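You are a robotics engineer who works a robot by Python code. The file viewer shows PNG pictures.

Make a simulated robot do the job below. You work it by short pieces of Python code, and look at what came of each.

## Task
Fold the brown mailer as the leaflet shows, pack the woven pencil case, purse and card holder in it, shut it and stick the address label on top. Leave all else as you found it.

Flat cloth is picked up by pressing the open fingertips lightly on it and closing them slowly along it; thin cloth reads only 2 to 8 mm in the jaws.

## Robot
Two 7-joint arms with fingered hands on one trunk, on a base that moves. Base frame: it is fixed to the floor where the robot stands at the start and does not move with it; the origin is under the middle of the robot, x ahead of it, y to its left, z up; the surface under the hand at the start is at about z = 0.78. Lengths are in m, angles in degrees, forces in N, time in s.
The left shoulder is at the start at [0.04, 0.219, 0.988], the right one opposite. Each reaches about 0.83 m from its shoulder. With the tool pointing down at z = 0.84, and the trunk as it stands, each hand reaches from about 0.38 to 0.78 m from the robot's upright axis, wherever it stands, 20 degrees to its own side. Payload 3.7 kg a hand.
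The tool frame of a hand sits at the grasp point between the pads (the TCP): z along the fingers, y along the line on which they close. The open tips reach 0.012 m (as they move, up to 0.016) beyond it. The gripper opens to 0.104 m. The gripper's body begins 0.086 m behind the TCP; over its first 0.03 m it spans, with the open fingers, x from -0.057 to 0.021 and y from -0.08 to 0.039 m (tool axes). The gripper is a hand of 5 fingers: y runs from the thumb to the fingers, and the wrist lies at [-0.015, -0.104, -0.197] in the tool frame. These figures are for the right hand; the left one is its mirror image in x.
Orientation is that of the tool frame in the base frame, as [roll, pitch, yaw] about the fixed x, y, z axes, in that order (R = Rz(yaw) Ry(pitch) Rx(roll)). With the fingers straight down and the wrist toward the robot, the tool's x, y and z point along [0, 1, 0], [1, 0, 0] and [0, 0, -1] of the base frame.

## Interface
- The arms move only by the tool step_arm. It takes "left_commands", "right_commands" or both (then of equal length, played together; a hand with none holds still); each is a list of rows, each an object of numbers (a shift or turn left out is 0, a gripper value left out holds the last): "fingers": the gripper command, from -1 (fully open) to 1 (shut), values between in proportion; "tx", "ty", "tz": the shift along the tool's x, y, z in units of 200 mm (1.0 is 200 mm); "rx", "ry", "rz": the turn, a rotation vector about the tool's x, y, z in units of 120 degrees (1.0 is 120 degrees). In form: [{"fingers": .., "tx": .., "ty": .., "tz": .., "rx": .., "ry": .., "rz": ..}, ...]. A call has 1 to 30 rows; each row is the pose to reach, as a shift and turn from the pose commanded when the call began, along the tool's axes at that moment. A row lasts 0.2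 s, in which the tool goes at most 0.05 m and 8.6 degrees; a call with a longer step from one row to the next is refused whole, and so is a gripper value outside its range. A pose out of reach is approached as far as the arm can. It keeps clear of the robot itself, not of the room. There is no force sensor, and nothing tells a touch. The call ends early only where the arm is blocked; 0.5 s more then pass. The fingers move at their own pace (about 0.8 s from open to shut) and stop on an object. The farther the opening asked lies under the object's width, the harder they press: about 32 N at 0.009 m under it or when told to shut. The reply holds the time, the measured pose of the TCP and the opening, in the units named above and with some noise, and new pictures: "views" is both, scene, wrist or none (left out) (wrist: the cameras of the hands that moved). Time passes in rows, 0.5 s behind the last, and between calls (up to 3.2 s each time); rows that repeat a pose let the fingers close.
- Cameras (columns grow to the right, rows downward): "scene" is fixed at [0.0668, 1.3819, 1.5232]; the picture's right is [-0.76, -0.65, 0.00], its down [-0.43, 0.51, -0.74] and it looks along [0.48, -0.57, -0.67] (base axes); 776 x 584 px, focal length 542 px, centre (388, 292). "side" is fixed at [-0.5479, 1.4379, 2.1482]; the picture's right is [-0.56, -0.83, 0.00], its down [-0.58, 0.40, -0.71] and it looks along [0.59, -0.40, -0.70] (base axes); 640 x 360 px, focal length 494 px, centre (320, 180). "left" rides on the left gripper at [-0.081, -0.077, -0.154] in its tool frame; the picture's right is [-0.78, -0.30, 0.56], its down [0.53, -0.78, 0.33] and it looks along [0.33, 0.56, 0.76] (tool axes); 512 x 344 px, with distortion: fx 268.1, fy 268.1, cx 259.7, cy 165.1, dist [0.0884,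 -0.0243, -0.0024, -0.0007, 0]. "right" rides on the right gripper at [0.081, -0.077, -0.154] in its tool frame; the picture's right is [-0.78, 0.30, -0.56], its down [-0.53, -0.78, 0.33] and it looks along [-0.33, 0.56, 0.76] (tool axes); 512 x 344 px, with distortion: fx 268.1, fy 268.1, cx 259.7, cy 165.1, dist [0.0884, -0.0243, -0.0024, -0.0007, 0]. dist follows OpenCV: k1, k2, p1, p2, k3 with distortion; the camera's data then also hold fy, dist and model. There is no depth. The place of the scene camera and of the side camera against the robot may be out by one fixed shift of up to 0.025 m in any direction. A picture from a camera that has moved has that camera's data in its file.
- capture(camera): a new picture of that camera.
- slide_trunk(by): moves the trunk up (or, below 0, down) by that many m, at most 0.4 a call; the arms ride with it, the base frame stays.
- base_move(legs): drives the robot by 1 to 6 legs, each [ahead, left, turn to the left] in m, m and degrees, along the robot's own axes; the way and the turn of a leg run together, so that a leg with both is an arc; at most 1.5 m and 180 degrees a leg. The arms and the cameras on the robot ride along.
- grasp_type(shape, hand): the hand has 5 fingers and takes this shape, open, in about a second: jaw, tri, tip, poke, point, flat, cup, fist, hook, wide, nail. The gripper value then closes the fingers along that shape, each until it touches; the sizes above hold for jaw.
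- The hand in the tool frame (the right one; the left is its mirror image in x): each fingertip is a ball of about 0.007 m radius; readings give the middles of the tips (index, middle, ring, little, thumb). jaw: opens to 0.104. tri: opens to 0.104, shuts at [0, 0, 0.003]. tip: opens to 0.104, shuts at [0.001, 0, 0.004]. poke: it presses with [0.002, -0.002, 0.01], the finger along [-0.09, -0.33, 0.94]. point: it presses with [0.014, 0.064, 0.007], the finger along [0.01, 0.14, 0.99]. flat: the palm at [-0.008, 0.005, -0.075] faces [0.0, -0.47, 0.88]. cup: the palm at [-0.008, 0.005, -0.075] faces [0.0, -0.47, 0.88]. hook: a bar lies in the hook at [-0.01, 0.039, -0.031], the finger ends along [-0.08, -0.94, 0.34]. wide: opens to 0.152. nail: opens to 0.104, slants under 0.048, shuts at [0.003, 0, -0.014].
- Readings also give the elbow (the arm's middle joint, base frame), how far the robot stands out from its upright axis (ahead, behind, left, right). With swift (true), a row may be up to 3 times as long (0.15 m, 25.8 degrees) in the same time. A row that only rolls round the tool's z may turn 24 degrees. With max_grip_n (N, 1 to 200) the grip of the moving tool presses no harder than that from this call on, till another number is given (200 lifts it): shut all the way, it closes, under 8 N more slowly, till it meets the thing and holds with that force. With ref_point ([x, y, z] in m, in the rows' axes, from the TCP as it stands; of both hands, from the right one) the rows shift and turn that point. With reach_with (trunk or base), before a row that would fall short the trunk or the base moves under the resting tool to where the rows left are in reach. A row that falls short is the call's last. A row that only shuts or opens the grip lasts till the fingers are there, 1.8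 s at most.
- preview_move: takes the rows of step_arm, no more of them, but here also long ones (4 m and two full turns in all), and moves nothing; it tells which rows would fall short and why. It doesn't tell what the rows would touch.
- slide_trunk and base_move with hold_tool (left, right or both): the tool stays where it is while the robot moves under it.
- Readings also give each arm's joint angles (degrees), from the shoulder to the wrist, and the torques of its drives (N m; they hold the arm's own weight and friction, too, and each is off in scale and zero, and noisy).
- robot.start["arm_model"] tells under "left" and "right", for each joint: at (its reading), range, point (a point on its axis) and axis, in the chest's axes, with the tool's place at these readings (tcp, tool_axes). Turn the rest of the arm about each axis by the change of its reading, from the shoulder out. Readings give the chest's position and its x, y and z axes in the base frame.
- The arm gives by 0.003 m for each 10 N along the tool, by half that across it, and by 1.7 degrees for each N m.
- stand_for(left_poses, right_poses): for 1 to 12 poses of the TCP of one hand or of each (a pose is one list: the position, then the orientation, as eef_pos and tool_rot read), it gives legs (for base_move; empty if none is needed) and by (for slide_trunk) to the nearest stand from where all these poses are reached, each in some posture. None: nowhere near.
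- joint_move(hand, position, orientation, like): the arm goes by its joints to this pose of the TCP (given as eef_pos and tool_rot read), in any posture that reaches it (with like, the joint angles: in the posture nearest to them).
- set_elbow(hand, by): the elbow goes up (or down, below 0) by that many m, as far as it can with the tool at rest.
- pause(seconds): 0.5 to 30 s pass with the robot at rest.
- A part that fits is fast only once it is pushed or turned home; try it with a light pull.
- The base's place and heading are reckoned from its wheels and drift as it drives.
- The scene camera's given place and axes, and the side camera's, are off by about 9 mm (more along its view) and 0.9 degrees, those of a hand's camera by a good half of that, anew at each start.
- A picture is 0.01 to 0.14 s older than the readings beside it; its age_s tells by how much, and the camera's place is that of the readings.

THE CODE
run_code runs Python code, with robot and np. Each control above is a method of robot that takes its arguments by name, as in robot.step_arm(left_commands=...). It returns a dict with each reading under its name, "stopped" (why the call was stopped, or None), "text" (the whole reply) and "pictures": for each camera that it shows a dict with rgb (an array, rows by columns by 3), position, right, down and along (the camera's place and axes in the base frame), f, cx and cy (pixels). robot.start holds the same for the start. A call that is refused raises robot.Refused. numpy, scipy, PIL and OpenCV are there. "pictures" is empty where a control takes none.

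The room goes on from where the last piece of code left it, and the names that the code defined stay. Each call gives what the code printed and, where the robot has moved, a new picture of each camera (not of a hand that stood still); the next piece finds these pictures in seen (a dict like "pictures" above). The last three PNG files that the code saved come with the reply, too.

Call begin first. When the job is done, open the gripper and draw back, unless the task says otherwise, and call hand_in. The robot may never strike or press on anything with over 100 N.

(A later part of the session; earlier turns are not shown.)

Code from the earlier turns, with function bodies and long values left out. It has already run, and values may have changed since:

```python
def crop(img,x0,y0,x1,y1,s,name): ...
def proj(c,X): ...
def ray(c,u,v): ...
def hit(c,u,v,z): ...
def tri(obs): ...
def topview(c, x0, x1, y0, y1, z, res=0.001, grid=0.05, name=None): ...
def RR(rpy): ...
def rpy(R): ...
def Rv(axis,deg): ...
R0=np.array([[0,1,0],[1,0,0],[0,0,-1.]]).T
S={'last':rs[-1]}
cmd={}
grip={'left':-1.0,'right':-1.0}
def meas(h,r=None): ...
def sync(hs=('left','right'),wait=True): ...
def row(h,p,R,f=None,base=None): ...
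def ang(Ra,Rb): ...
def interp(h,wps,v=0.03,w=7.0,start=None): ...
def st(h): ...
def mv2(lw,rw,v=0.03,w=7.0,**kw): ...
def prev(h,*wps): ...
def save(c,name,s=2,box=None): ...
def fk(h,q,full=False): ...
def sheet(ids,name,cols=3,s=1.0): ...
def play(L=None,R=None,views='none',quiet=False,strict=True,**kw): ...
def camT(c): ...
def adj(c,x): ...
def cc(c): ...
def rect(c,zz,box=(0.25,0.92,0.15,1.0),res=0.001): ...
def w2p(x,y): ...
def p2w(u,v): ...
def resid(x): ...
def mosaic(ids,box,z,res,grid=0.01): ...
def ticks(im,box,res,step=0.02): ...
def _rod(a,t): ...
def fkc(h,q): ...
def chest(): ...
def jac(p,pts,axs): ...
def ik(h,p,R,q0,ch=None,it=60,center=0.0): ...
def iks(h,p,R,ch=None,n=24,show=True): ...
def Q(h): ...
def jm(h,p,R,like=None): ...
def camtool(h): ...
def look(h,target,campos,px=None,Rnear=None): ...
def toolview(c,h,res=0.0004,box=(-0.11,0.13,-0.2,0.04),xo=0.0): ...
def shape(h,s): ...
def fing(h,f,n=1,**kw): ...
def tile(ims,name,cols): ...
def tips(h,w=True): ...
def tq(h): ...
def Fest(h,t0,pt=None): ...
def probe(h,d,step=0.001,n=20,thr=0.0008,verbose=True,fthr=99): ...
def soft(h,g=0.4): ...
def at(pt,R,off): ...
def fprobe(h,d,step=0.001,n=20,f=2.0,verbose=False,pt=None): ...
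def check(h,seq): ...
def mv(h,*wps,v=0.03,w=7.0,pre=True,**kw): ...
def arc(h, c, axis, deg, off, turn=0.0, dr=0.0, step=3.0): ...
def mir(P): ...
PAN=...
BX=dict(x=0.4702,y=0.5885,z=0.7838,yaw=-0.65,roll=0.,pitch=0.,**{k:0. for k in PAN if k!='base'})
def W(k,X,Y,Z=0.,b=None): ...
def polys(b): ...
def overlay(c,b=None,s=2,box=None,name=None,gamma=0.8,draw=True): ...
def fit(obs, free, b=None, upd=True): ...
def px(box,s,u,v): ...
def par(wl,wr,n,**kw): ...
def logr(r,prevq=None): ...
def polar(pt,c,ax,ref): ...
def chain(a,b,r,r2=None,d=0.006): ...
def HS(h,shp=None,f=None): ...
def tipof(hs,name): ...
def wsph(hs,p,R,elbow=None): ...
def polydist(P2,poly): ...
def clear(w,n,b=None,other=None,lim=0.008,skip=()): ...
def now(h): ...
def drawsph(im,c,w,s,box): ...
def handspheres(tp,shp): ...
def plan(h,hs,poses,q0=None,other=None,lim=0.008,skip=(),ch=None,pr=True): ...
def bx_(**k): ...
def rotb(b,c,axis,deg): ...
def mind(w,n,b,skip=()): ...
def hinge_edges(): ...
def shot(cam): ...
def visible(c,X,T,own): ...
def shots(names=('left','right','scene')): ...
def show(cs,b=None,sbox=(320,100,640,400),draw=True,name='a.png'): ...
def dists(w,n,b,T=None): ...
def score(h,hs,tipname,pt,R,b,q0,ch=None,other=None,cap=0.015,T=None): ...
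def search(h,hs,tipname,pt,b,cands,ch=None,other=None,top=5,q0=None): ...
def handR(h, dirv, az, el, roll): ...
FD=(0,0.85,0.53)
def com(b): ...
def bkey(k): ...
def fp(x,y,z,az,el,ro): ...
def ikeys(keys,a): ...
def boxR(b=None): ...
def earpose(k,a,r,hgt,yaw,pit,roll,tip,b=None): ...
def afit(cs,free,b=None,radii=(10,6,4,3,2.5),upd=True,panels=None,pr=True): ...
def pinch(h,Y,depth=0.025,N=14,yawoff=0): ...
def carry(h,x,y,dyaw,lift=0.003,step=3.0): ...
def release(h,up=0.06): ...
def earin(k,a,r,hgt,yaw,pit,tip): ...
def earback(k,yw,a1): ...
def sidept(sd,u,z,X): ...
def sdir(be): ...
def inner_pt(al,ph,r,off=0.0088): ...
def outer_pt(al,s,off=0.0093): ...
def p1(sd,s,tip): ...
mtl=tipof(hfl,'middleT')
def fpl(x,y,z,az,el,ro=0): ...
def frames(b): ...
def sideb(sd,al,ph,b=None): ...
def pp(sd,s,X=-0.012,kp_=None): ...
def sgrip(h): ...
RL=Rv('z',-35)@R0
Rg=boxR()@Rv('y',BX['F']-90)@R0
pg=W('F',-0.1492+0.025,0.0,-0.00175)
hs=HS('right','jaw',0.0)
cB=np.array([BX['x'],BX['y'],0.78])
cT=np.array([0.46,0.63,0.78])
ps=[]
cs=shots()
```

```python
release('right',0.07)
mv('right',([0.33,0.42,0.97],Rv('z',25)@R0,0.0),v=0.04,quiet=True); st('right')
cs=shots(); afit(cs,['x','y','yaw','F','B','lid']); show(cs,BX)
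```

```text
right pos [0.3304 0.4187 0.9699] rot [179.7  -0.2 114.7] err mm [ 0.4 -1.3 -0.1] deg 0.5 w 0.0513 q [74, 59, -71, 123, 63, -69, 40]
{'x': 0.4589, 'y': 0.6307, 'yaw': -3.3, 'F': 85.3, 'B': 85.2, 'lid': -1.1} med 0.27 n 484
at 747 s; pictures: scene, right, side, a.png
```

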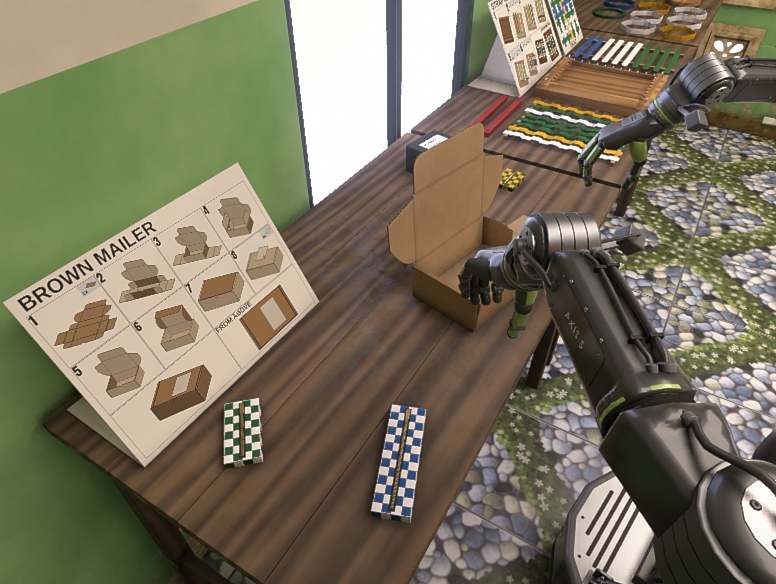

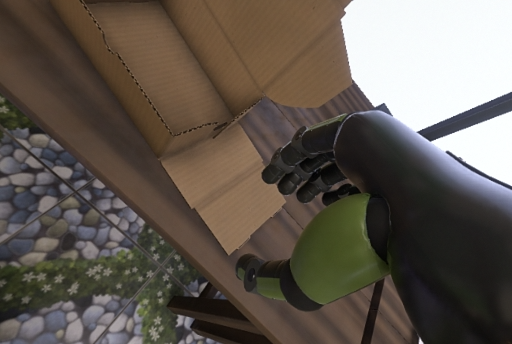

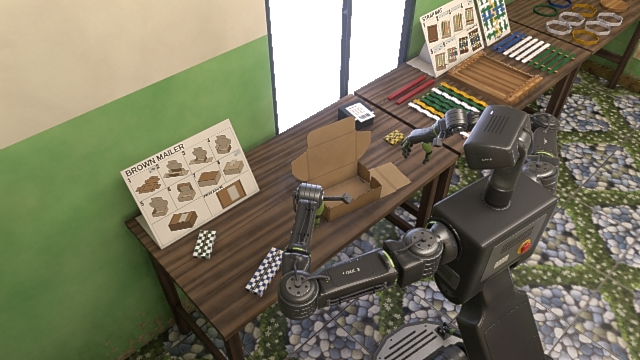

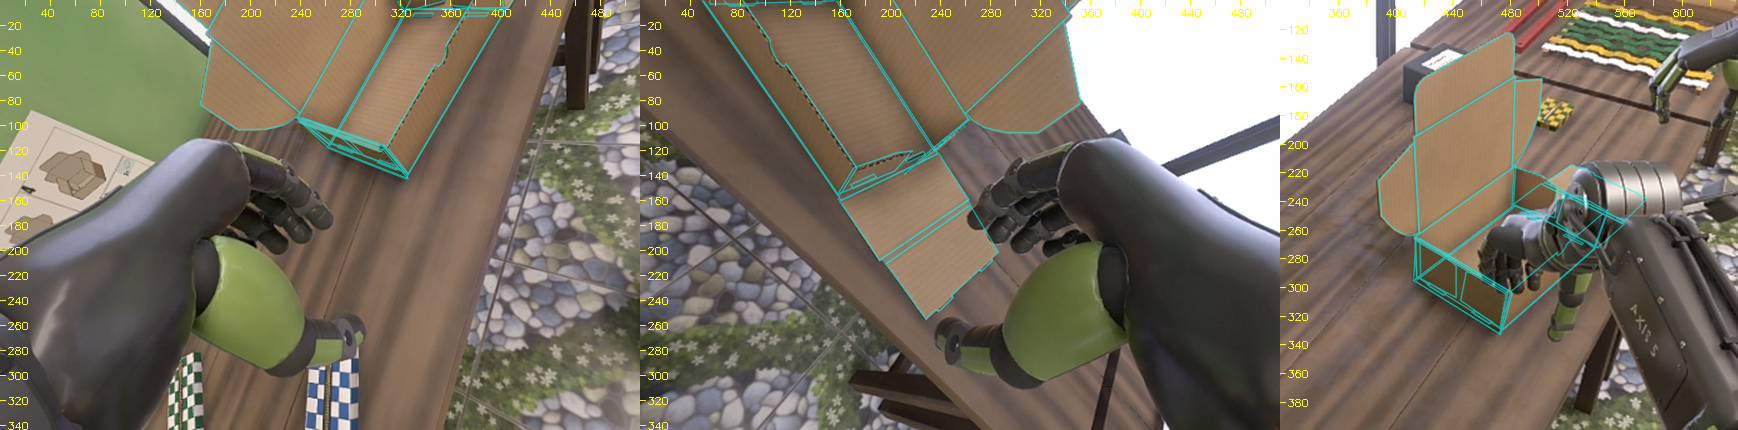

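```python
Rg=boxR()@Rv('y',BX['F']-90)@R0; pg=W('F',-0.1492+0.025,0.0,-0.00175)
hs=HS('left','jaw',0.0)
plan('left',hs,[(cmd['left'][0],cmd['left'][1]),(pg+[0,0,0.07],Rg),(pg,Rg)],other=now('right'))
cB=np.array([BX['x'],BX['y'],0.78]); cT=np.array([0.469,0.614,0.78])
ps=[]
for s in np.linspace(0,1,5):
    d=-58*s; ps.append((cB+(cT-cB)*s+Rv('z',d)@(pg-cB),Rv('z',d)@Rg,dict(BX,x=(cB+(cT-cB)*s)[0],y=(cB+(cT-cB)*s)[1],yaw=BX['yaw']+d)))
plan('left',hs,ps,other=now('right'),q0=S['qplan']);
print(S['last']['robot x, y, heading'],S['last']['stands out'],S['last']['chest position'])
```

```text
0 [0.29 0.87 0.99] ik ok m20 [83, 82, -78, 124, 86, -57, 9] {}
1 [0.382 0.635 0.903] ik ok m34 [77, 28, -90, 109, 36, -81, 82] {}
2 [0.382 0.635 0.833] ik ok m38 [65, 27, -87, 104, 25, -77, 80] {}
0 [0.382 0.635 0.833] ik ok m37 [63, 27, -85, 104, 24, -78, 79] {}
1 [0.388 0.65  0.833] ik ok m40 [61, 33, -81, 104, 29, -64, 61] {}
2 [0.398 0.664 0.833] ik ok m44 [60, 37, -78, 100, 42, -52, 38] {}
3 [0.413 0.675 0.833] ik ok m52 [62, 38, -77, 92, 63, -44, 8] {}
4 [0.432 0.682 0.833] ik ok m58 [61, 35, -72, 80, 84, -48, -26] {}
[-0.1261, 0.6014, -0.6] [0.53, 0.339, 0.597, 0.55] [-0.1257, 0.5967, 1.169]
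at 747 s; pictures: none, as the robot has not moved
```

```python
mv('right',([0.27,0.38,0.99],Rv('z',25)@R0),v=0.04,quiet=True)
mv('left',([0.33,0.70,0.96],Rv('z',-15)@R0),(pg+[0,0,0.07],Rg,0.0),v=0.035,quiet=True)
pinch('left',0.0,N=18)
carry('left',0.469,0.614,-57)
cs=shots(); 
release('left',0.07)
cs=shots(); afit(cs,['x','y','yaw','F','B','lid']); show(cs,BX)
```

```text
left pinched 0.0
left pos [0.43   0.6808 0.8347] rot [175.2  -0.1  30.1] err mm [-0.6 -0.6  1.9] deg 0.4 w 0.0 q [82, 35, -106, 81, 104, -28, -25]
{'x': 0.468, 'y': 0.6273, 'yaw': -57.6, 'F': 89.7, 'B': 68.4, 'lid': 17.7} med 0.78 n 217
at 764 s; pictures: scene, right, left, side, a.png
```

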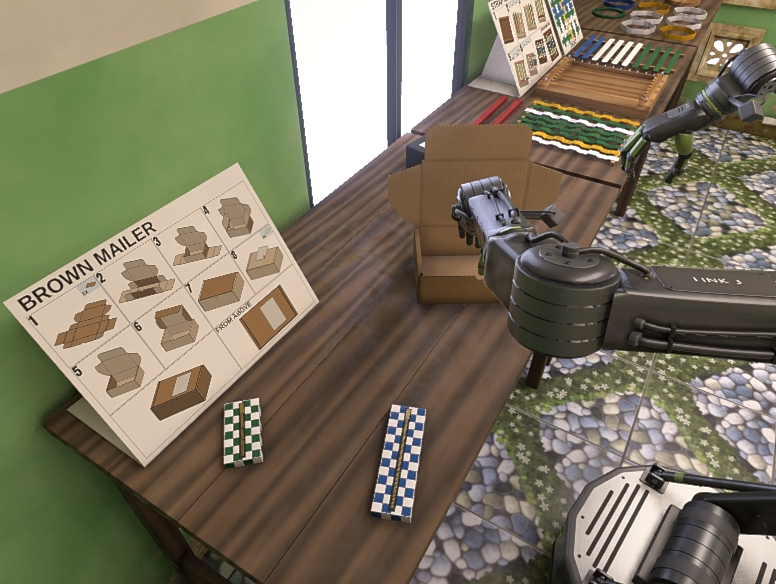

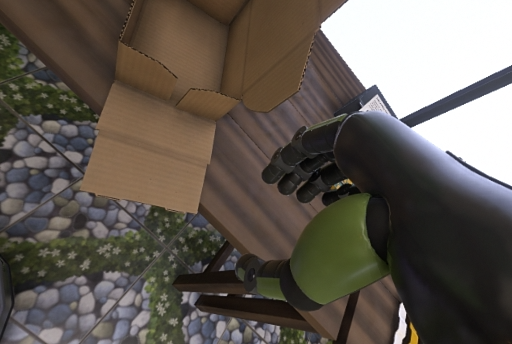

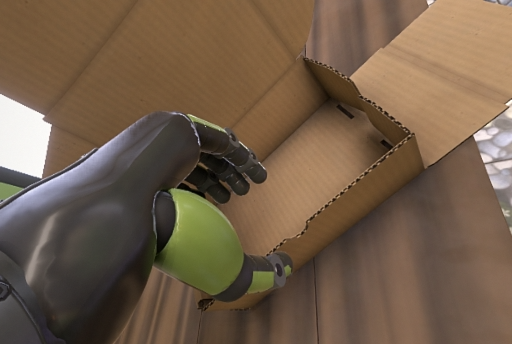

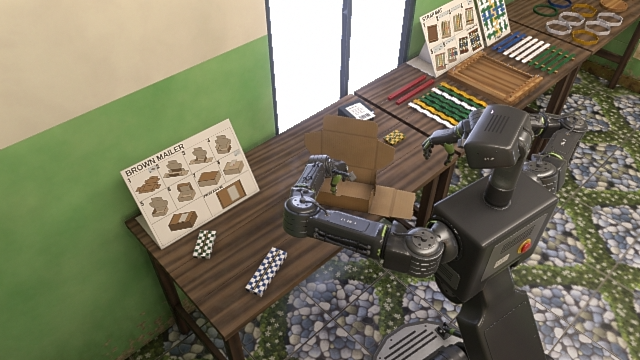

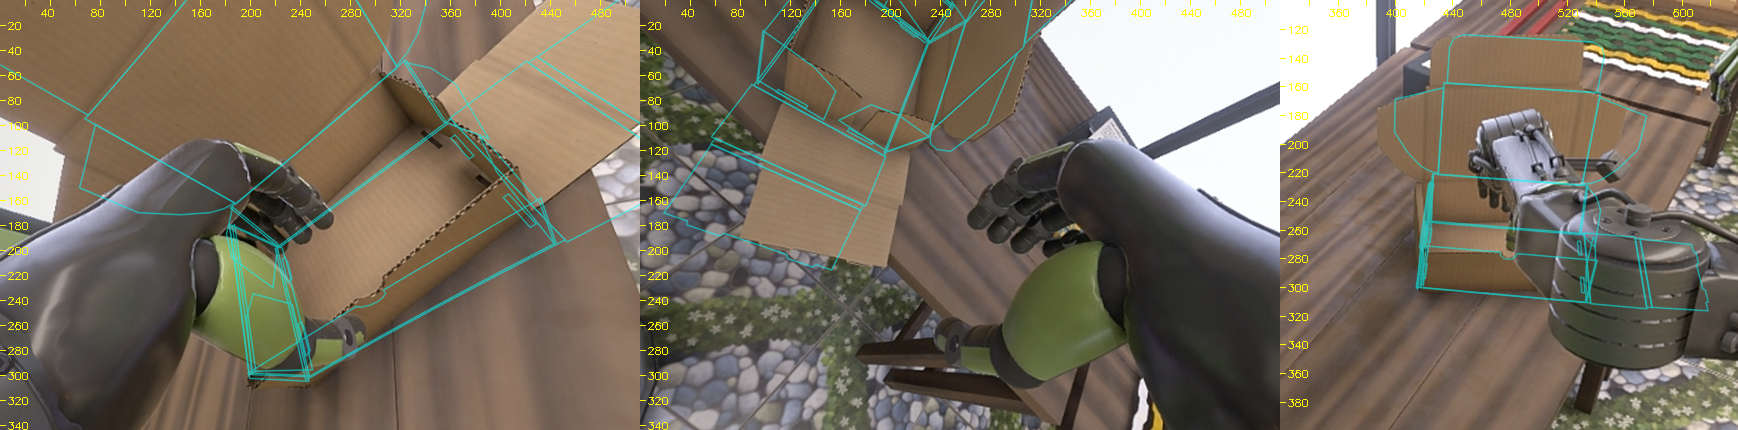

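```python
BX.update(F=85.3,B=85.2,lid=-1.1,yaw=-48)
print(PAN['iR'][3] if 'iR' in PAN else PAN.keys()); print(PAN['oR'][3])
fit([(cs[0],'base',0.039,-0.109,345,111),(cs[1],'oR',-0.0733,-0.1175,114,80),(cs[1],'oR',0.0733,-0.1175,217,121),(cs[0],'oR',-0.0733,-0.1175,425,166)],['x','y','yaw'])
afit(cs,['x','y','yaw'],radii=(8,5,3)); afit(cs,['x','y','yaw','F','B','lid','eFR','eBR'],radii=(4,3,2.5)); show(cs,BX)
```

```text
[(-0.0715, -0.198), (-0.0683, -0.2708), (-0.0525, -0.2708), (-0.051, -0.274), (-0.0275, -0.274), (-0.026, -0.2708), (0.026, -0.2708), (0.0275, -0.274), (0.051, -0.274), (0.0525, -0.2708), (0.0683, -0.2708), (0.0715, -0.198)]
[(-0.075, -0.1175), (-0.075, -0.191), (0.075, -0.191), (0.075, -0.1175)]
{'x': 0.4837, 'y': 0.6217, 'yaw': -49.7135} res [0.9 1.8 2.7 0.7]
{'x': 0.4818, 'y': 0.6224, 'yaw': -48.9} med 0.48 n 483
{'x': 0.4812, 'y': 0.6227, 'yaw': -48.8, 'F': 86.1, 'B': 86.2, 'lid': -2.7, 'eFR': 86.9, 'eBR': 80.7} med 0.30 n 484
at 764 s; pictures: a.png
```

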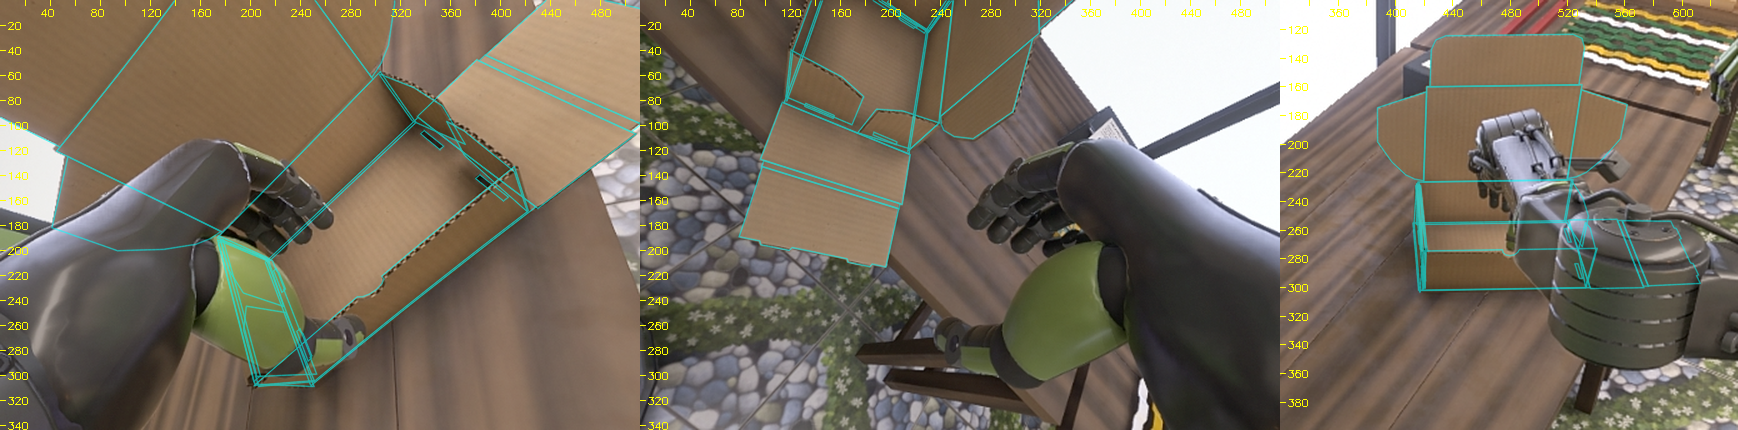

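```python
hsL=HS('left','jaw',-1); mL=tipof(hsL,'middleT'); print(mL)
def holdpose(Y,dz=0.0): 
    R=boxR()@Rv('y',4)@R0; return at(W('base',-0.022,Y,0.007+dz),R,mL),R
wl=plan('left',hsL,[holdpose(0.02,0.10),holdpose(0.02,0.0)],skip=('base',))
oth=wl[-1]
hsR=HS('right','flat',-1); mtr=tipof(hsR,'middleT'); print(mtr, mtl)
ps=[p1('R',s,mtr) for s in np.arange(0,8.1,1)]
plan('right',hsR,ps,other=oth,lim=0.012);
```

```text
[0.0117 0.0585 0.0047]
0 [0.435 0.688 0.9  ] ik ok m58 [80, 35, -87, 85, 81, -53, 2] {}
1 [0.435 0.688 0.8  ] ik ok m55 [64, 32, -80, 77, 72, -49, -4] {'table:indexT': 5, 'table:ringT': 8, 'table:middleT': 3}
[-0.0108  0.1062 -0.0192] [ 0.0111  0.1018 -0.0169]
0 [0.212 0.448 0.689] ik ok m28 [22, 57, -89, 101, -99, -33, 144] {'iR:middle1': 9, 'iR:middle2': 3, 'iR:index2': 4, 'iR:middle3': 4, 'iR:ringT': 7, 'iR:middleT': 7, 'iR:ring2': 7, 'iR:indexT': 8, 'iR:index3': 4, 'iR:ring3': 7}
1 [0.212 0.448 0.695] ik ok m30 [24, 58, -91, 102, -97, -34, 142] {'iR:middle1': 6, 'iR:middle2': -3, 'iR:index2': -2, 'iR:middle3': -3, 'iR:ringT': 1, 'iR:middleT': 0, 'iR:ring2': 0, 'iR:indexT': 2, 'iR:little3': 9, 'iR:index3': -2, 'iR:littleT': 6, 'iR:ring3': 0}
2 [0.217 0.453 0.751] ik ok m30 [17, 63, -77, 114, -88, -25, 131] {'iR:middle2': 7, 'iR:middle3': 2, 'iR:ringT': 6, 'iR:middleT': 0, 'iR:indexT': 8, 'iR:index3': 10, 'iR:ring3': 9}
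3 [0.247 0.472 0.81 ] ik ok m20 [25, 65, -73, 124, -39, -21, 89] {'iR:indexT': 11, 'iR:middle3': 5, 'iR:ringT': 9, 'iR:middleT': 0}
4 [0.29  0.503 0.848] ik ok m18 [50, 58, -84, 126, 10, -34, 57] {'iR:indexT': 11, 'iR:middle3': 6, 'iR:ringT': 9, 'iR:middleT': 0}
5 [0.325 0.527 0.865] ik ok m27 [63, 45, -83, 117, 42, -51, 39] {'iR:indexT': 10, 'iR:middle3': 5, 'iR:ringT': 8, 'iR:middleT': 0}
6 [0.333 0.534 0.865] ik ok m34 [66, 38, -80, 110, 53, -62, 32] {'iR:middle3': 5, 'iR:ringT': 6, 'iR:middleT': 0, 'iR:indexT': 8, 'iR:ring3': 10}
7 [0.335 0.536 0.859] ik ok m40 [68, 34, -81, 104, 59, -68, 30] {'iR:middle2': 11, 'iR:middle3': 4, 'iR:ringT': 5, 'iR:middleT': 0, 'iR:indexT': 6, 'iR:index3': 9, 'iR:ring3': 8}
8 [0.336 0.536 0.843] ik ok m44 [68, 31, -82, 100, 60, -69, 28] {'F:thumbT': 10, 'sR:thumbT': 10, 'sR:thumb3': 11, 'iR:middle2': 6, 'iR:index2': 8, 'iR:middle3': 2, 'iR:ringT': 2, 'iR:middleT': 0, 'iR:little2': 11, 'iR:ring2': 6, 'iR:indexT': 2, 'iR:thumb3': 11, 'iR:little3': 7, 'iR:index3': 4, 'iR:thumbT': 9, 'iR:littleT': 5, 'iR:ring3': 3}
at 764 s; pictures: none, as the robot has not moved
```

```python
p,R=holdpose(0.02,0.10)
mv('left',(p,R,-1.0),v=0.025,quiet=True); fing('left',-1,2)
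p,R=holdpose(0.02,0.008); mv('left',(p,R),v=0.02,quiet=True); soft('left'); mv('left',(p,R),quiet=True)
print(tips('left'))
fprobe('left',[0,0,-1],0.0012,14,13,pt=1); print(tips('left'))
r=shape('right','flat'); print(tips('right',False), grip)
```

```text
[[0.4689 0.6399 0.8013]
 [0.4818 0.6523 0.8001]
 [0.4954 0.662  0.8037]
 [0.5067 0.6726 0.8231]
 [0.3969 0.7326 0.8113]]
left touch [0.6, 1.2, -0.1, -1.0, 0.6, -0.1, 1.4, 3.3, 6.5, 7.3, 9.3, 11.2, 13.3] F [-4.8  2.5 13.3]
[[0.4725 0.6385 0.7919]
 [0.4849 0.6517 0.7907]
 [0.4988 0.6606 0.7944]
 [0.5096 0.6717 0.8138]
 [0.4001 0.7312 0.7983]]
[[ 0.0106  0.0917 -0.0201]
 [-0.0116  0.1025 -0.0171]
 [-0.0325  0.094  -0.0203]
 [-0.0533  0.071  -0.0322]
 [ 0.0455  0.0532 -0.0445]] {'left': -1.0, 'right': -1.0}
at 777 s; pictures: scene, right, left, side
```

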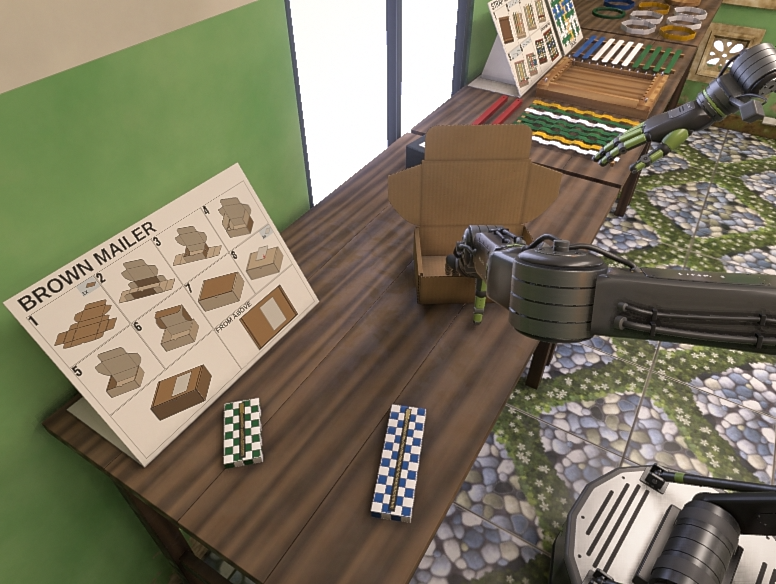

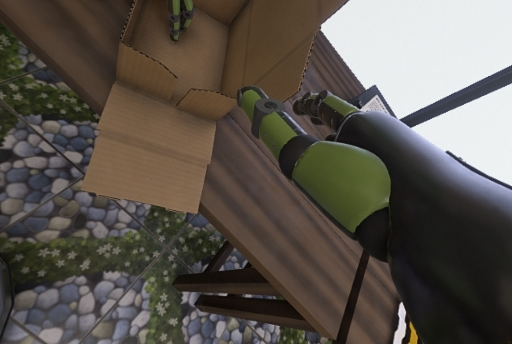

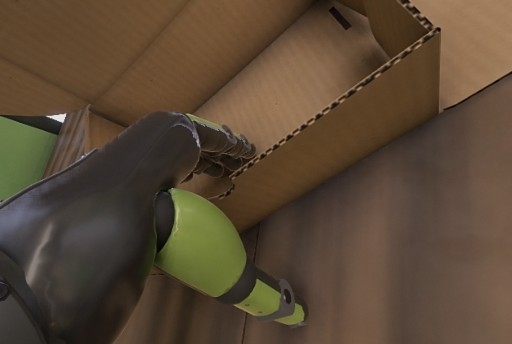

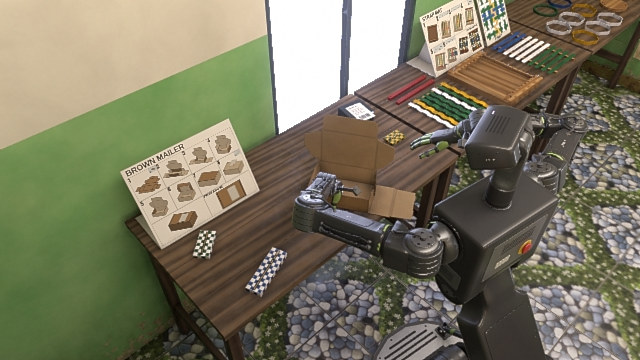

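```python
hsR=HS('right'); mtr=tipof(hsR,'middleT')
def fpr(x,y,z,az,el,ro=0): R=handR('right',FD,az,el,ro); return at([x,y,z],R,mtr),R
azR=BX['yaw']+90
p0,Rr0,_=p1('R',0,mtr); dirh=np.array([np.cos(np.radians(azR)),np.sin(np.radians(azR)),0])
tip0=p0+Rr0@mtr; print(tip0, cmd['right'][0]+cmd['right'][1]@mtr)
tb=tip0-0.06*dirh+[0,0,-0.009]
way=[fpr(0.30,0.37,0.92,40,38),fpr(tb[0]+0.015,tb[1]-0.04,0.83,azR+5,28),fpr(tb[0]+0.005,tb[1]-0.015,0.77,azR+3,12),fpr(*tb,azR,-4),(p0+[0,0,-0.009],Rr0)]
plan('right',hsR,way,other=now('left'),lim=0.02)
s=interp('right',way+[p1('R',s,mtr)[:2] for s in np.arange(0,8.1,0.5)],0.025,6); print(len(s)); print(check('right',s))
```

```text
[0.2758 0.4893 0.7667] [0.3678 0.4128 1.0071]
0 [0.213 0.312 0.914] ik ok m12 [61, 88, -71, 132, 79, -52, 5] {}
1 [0.167 0.345 0.806] ik ok m12 [37, 87, -79, 132, 45, -21, 16] {}
2 [0.163 0.38  0.719] ik ok m27 [-17, 68, -38, 117, -33, -3, 71] {}
3 [0.168 0.41  0.684] ik ok m35 [-31, 36, -14, 101, -40, 23, 56] {}
4 [0.213 0.45  0.684] ik ok m45 [-20, 36, -25, 99, -41, 15, 59] {'iR:middle1': 9, 'iR:middle2': 6, 'iR:index1': 17, 'iR:index2': 13, 'iR:middle3': 9, 'iR:middleT': 16, 'iR:ringT': 18, 'iR:ring2': 11, 'iR:indexT': 19, 'iR:ring1': 19, 'iR:index3': 14, 'iR:ring3': 12}
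45
(True, 'every row is in reach\nright fingertips at the last pose, as now bent (base frame): [[0.405, 0.614, 0.846], [0.426, 0.602, 0.838], [0.434, 0.582, 0.845], [0.435, 0.552, 0.862], [0.36, 0.614, 0.877]]')
at 779 s; pictures: scene, side
```

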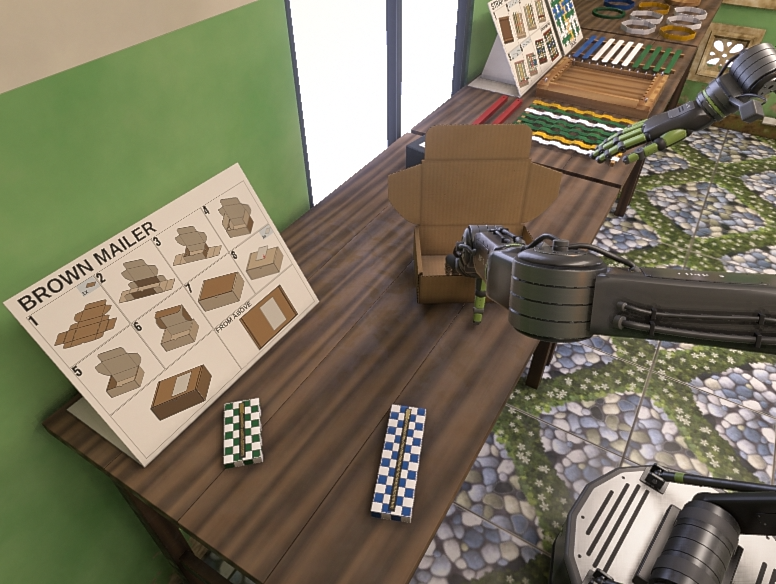

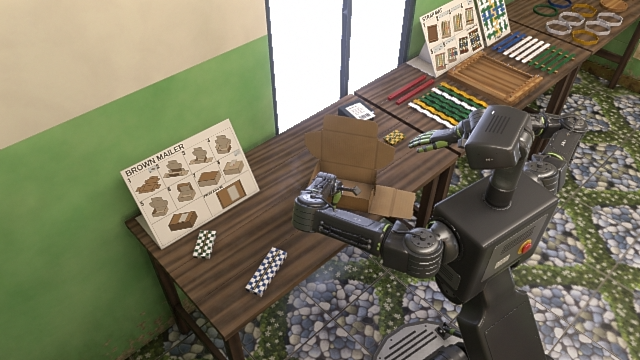

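```python
S['last']=robot.pause(seconds=0.5)
hsR=HS('right'); mtr=tipof(hsR,'middleT'); print(mtr)
p0,Rr0,_=p1('R',0,mtr); tip0=p0+Rr0@mtr; tb=tip0-0.06*dirh+[0,0,-0.009]
way=[fpr(0.30,0.37,0.92,40,38),fpr(tb[0]+0.015,tb[1]-0.04,0.83,azR+5,28),fpr(tb[0]+0.005,tb[1]-0.015,0.77,azR+3,12),fpr(*tb,azR,-4)]
mv('right',*way,v=0.025,w=6); print(tips('right'))
cs=shots(); show(cs,BX)
```

```text
[-0.0112  0.1065 -0.0184]
right pos [0.1666 0.4104 0.6793] rot [143.8   0.1 131.2] err mm [ 0.   1.9 -1. ] deg 0.3 w 0.0957 q [-32, 28, -6, 99, -54, 30, 65]
[[0.2053 0.461  0.7568]
 [0.2304 0.4515 0.7571]
 [0.2362 0.4289 0.7561]
 [0.2325 0.3954 0.7532]
 [0.153  0.4534 0.7503]]
at 786 s; pictures: scene, right, side, a.png
```

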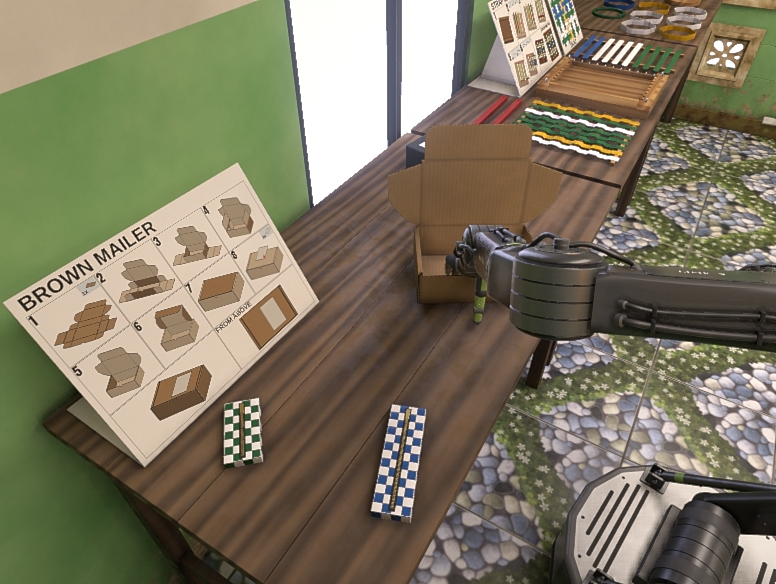

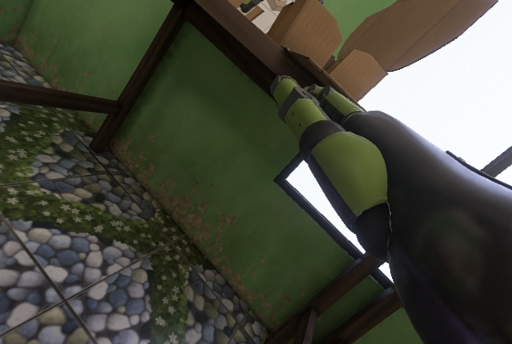

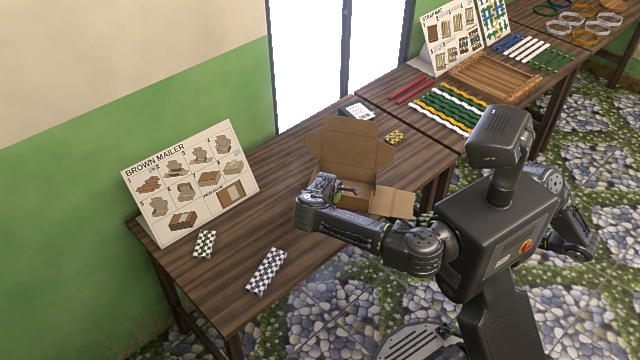

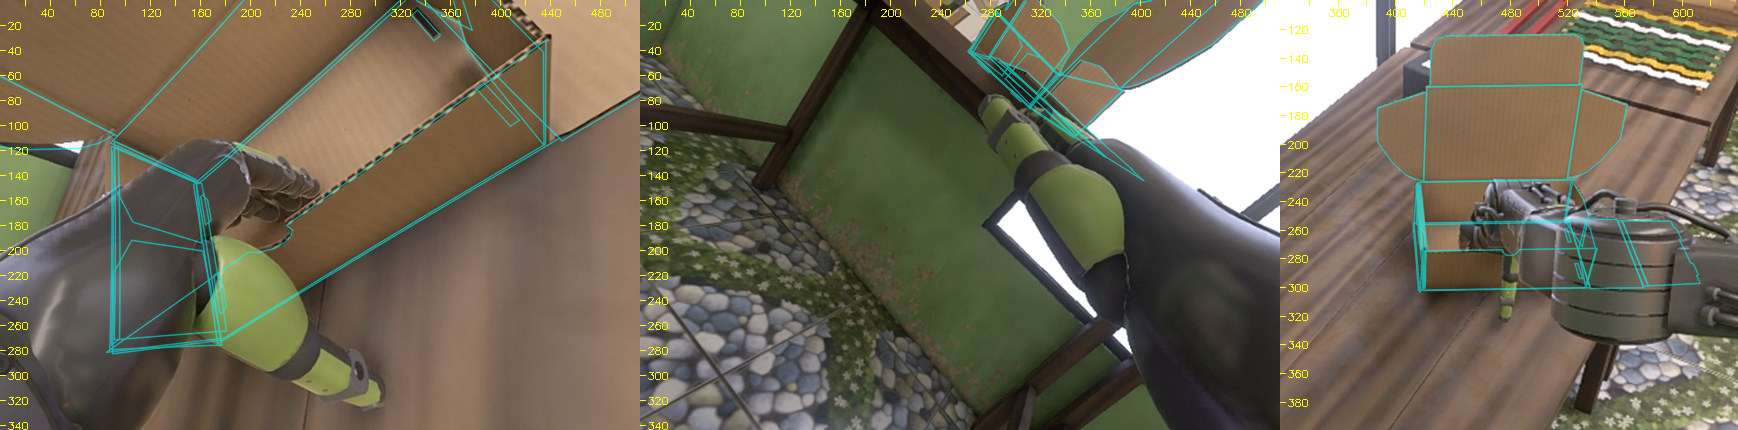

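```python
mv('right',(p0+[0,0,-0.009],Rr0),v=0.015,quiet=True)
mv('right',*[p1('R',s,mtr)[:2] for s in np.arange(0,4.01,0.25)],v=0.012,w=4)
cs=shots(); b=p1('R',4,mtr)[2]; b=afit(cs,['oR','pR'],b=b,upd=False); show(cs,b); st('left')
```

```text
right pos [0.2895 0.503  0.8493] rot [157.9  -0.1 131. ] err mm [-0.2 -0.1  0.6] deg 0.3 w 0.0957 q [52, 58, -86, 126, 8, -33, 59]
{'oR': 73.4, 'pR': 30.5} med 0.50 n 324
left pos [0.4374 0.6855 0.7961] rot [-177.8   -0.5   41.2] err mm [ 2.7 -2.8  6.5] deg 1.9 w 0.0956 q [85, 29, -116, 77, 90, -27, 1]
at 796 s; pictures: scene, right, side, a.png
```

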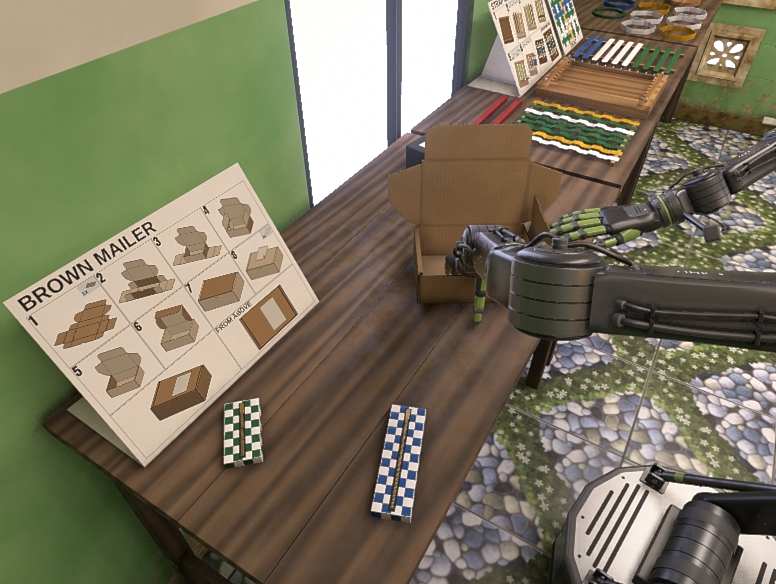

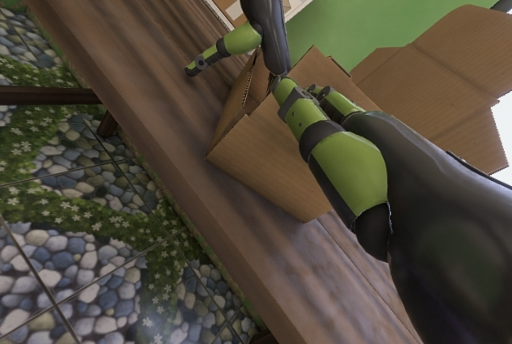

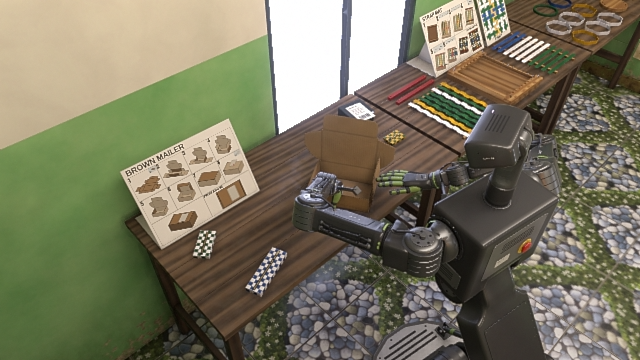

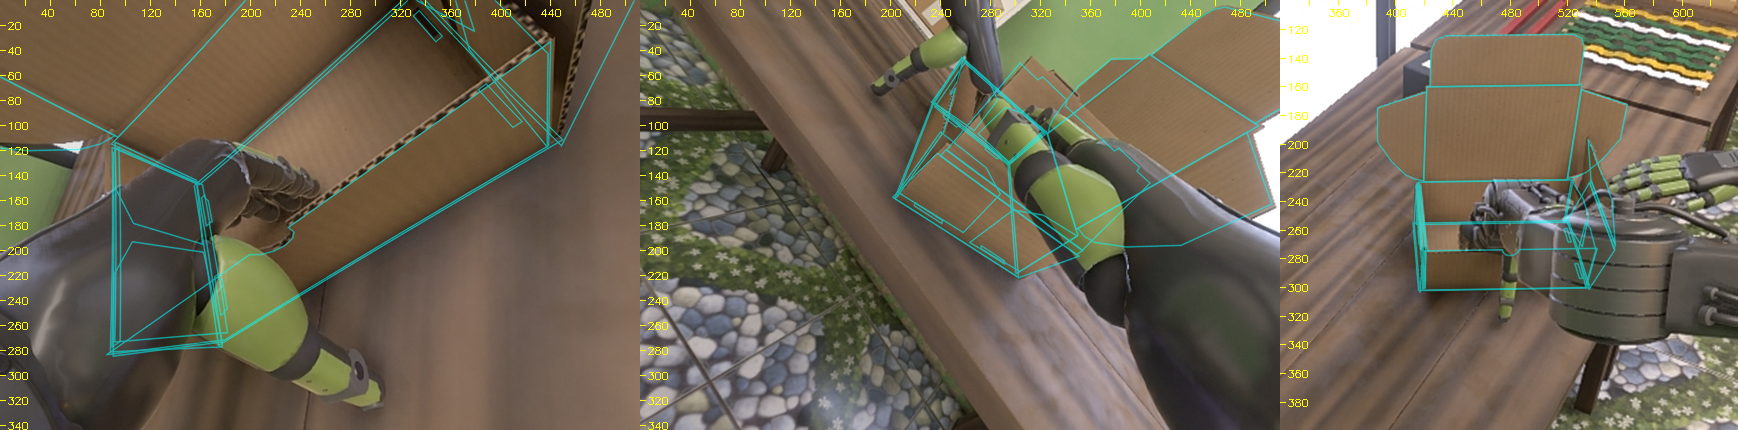

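```python
mv('right',*[p1('R',s,mtr)[:2] for s in np.arange(4.25,6.01,0.25)],v=0.01,w=4)
cs=shots(); b=p1('R',6,mtr)[2]; b=afit(cs,['oR','pR','x','y','yaw'],b=b,upd=False); show(cs,b,name='b.png')
mv('right',*[p1('R',s,mtr)[:2] for s in np.arange(6.25,8.01,0.25)],v=0.01,w=4)
cs=shots(); b=p1('R',8,mtr)[2]; b=afit(cs,['oR','pR','x','y','yaw'],b=b,upd=False); show(cs,b); st('left')
```

```text
right pos [0.3331 0.535  0.8685] rot [-177.4   -0.2  131.2] err mm [0.8 1.3 2.5] deg 0.5 w 0.0957 q [79, 39, -96, 110, 56, -53, 40]
{'oR': 90.8, 'pR': 70.8, 'x': 0.4837, 'y': 0.6208, 'yaw': -49.0} med 0.48 n 297
right pos [0.3353 0.538  0.8443] rot [-166.6   -0.1  131. ] err mm [0.1 1.7 0.5] deg 0.7 w 0.0957 q [81, 31, -98, 100, 67, -58, 34]
{'oR': 91.0, 'pR': 114.5, 'x': 0.4831, 'y': 0.6208, 'yaw': -48.9} med 0.45 n 267
left pos [0.437  0.6856 0.7965] rot [-177.9   -0.4   41.1] err mm [ 2.3 -2.7  6.9] deg 1.9 w 0.0961 q [85, 29, -116, 77, 90, -27, 1]
at 805 s; pictures: scene, right, side, b.png, a.png
```

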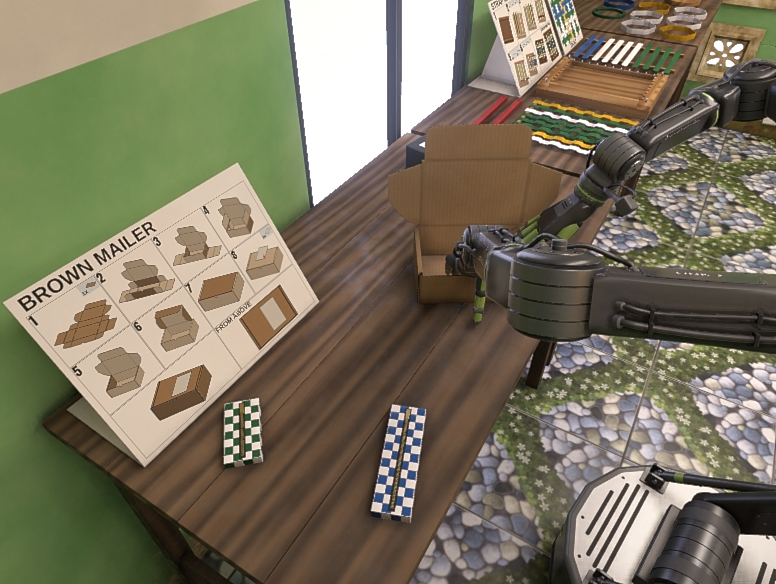

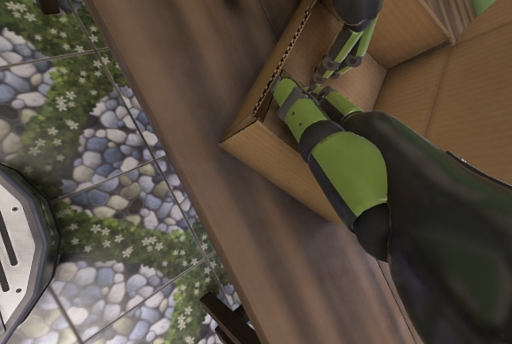

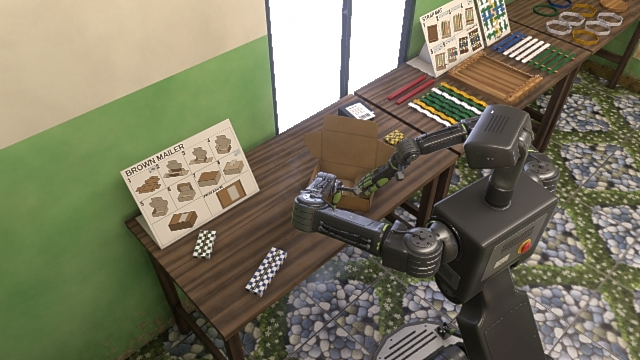

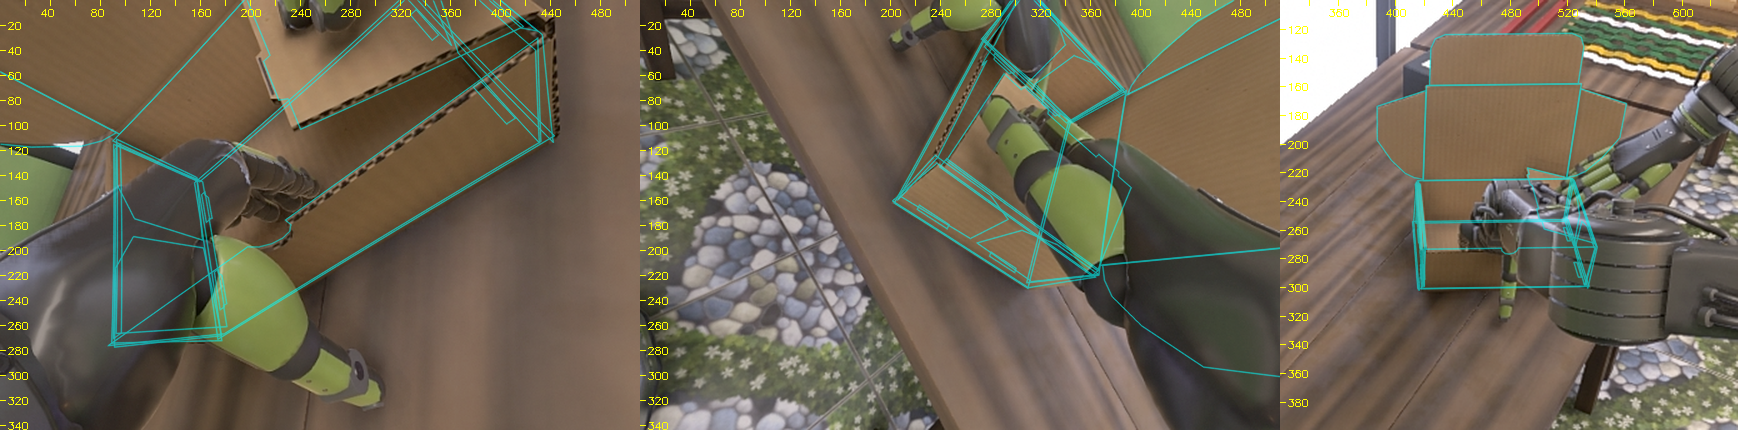

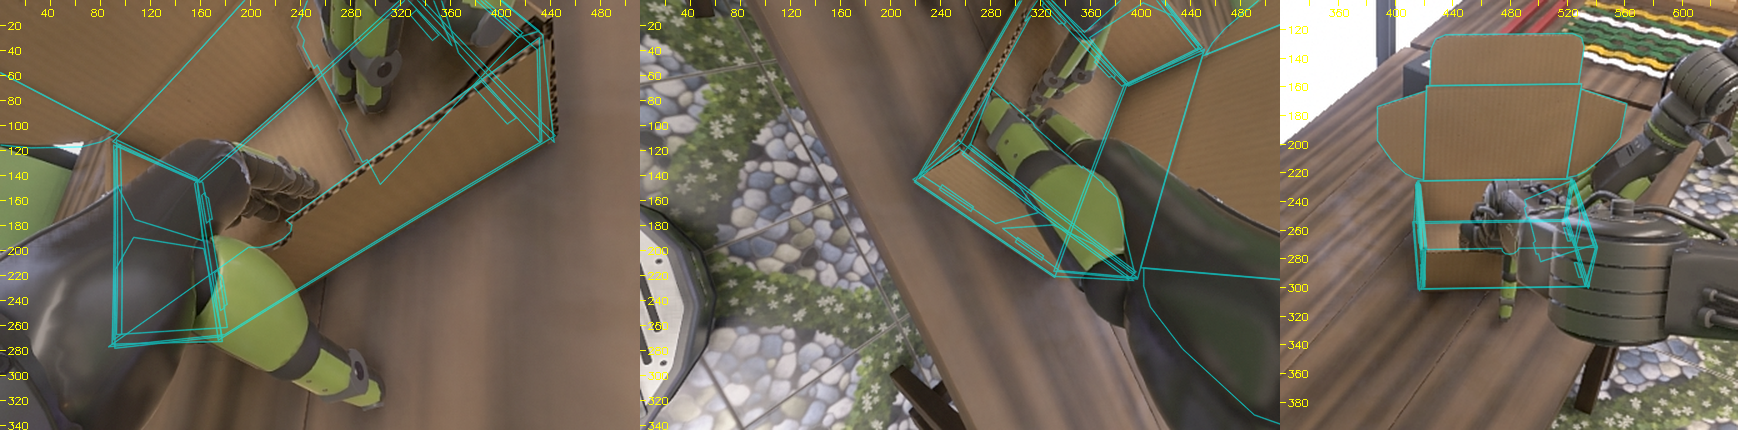

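```python
mv('right',*[p1('R',s,mtr)[:2] for s in np.arange(7.5,4.9,-0.5)],v=0.015,w=5,quiet=True)
p,R=cmd['right']; mv('right',(p-0.03*dirh+[0,0,0.04],handR('right',FD,azR,35,0)),v=0.02)
cs=shots(); b=dict(BX,oR=73,pR=76,eFR=87,eBR=82); b=afit(cs,['oR','pR','x','y','yaw'],b=b,upd=True); show(cs,b)
```

```text
right pos [0.3023 0.5077 0.9075] rot [-177.1   -0.2  130.9] err mm [0.5 0.7 1.6] deg 0.4 w 0.0957 q [84, 46, -95, 120, 60, -56, 41]
{'oR': 70.0, 'pR': 75.6, 'x': 0.4829, 'y': 0.6206, 'yaw': -48.8} med 0.45 n 324
at 811 s; pictures: scene, right, side, a.png
```

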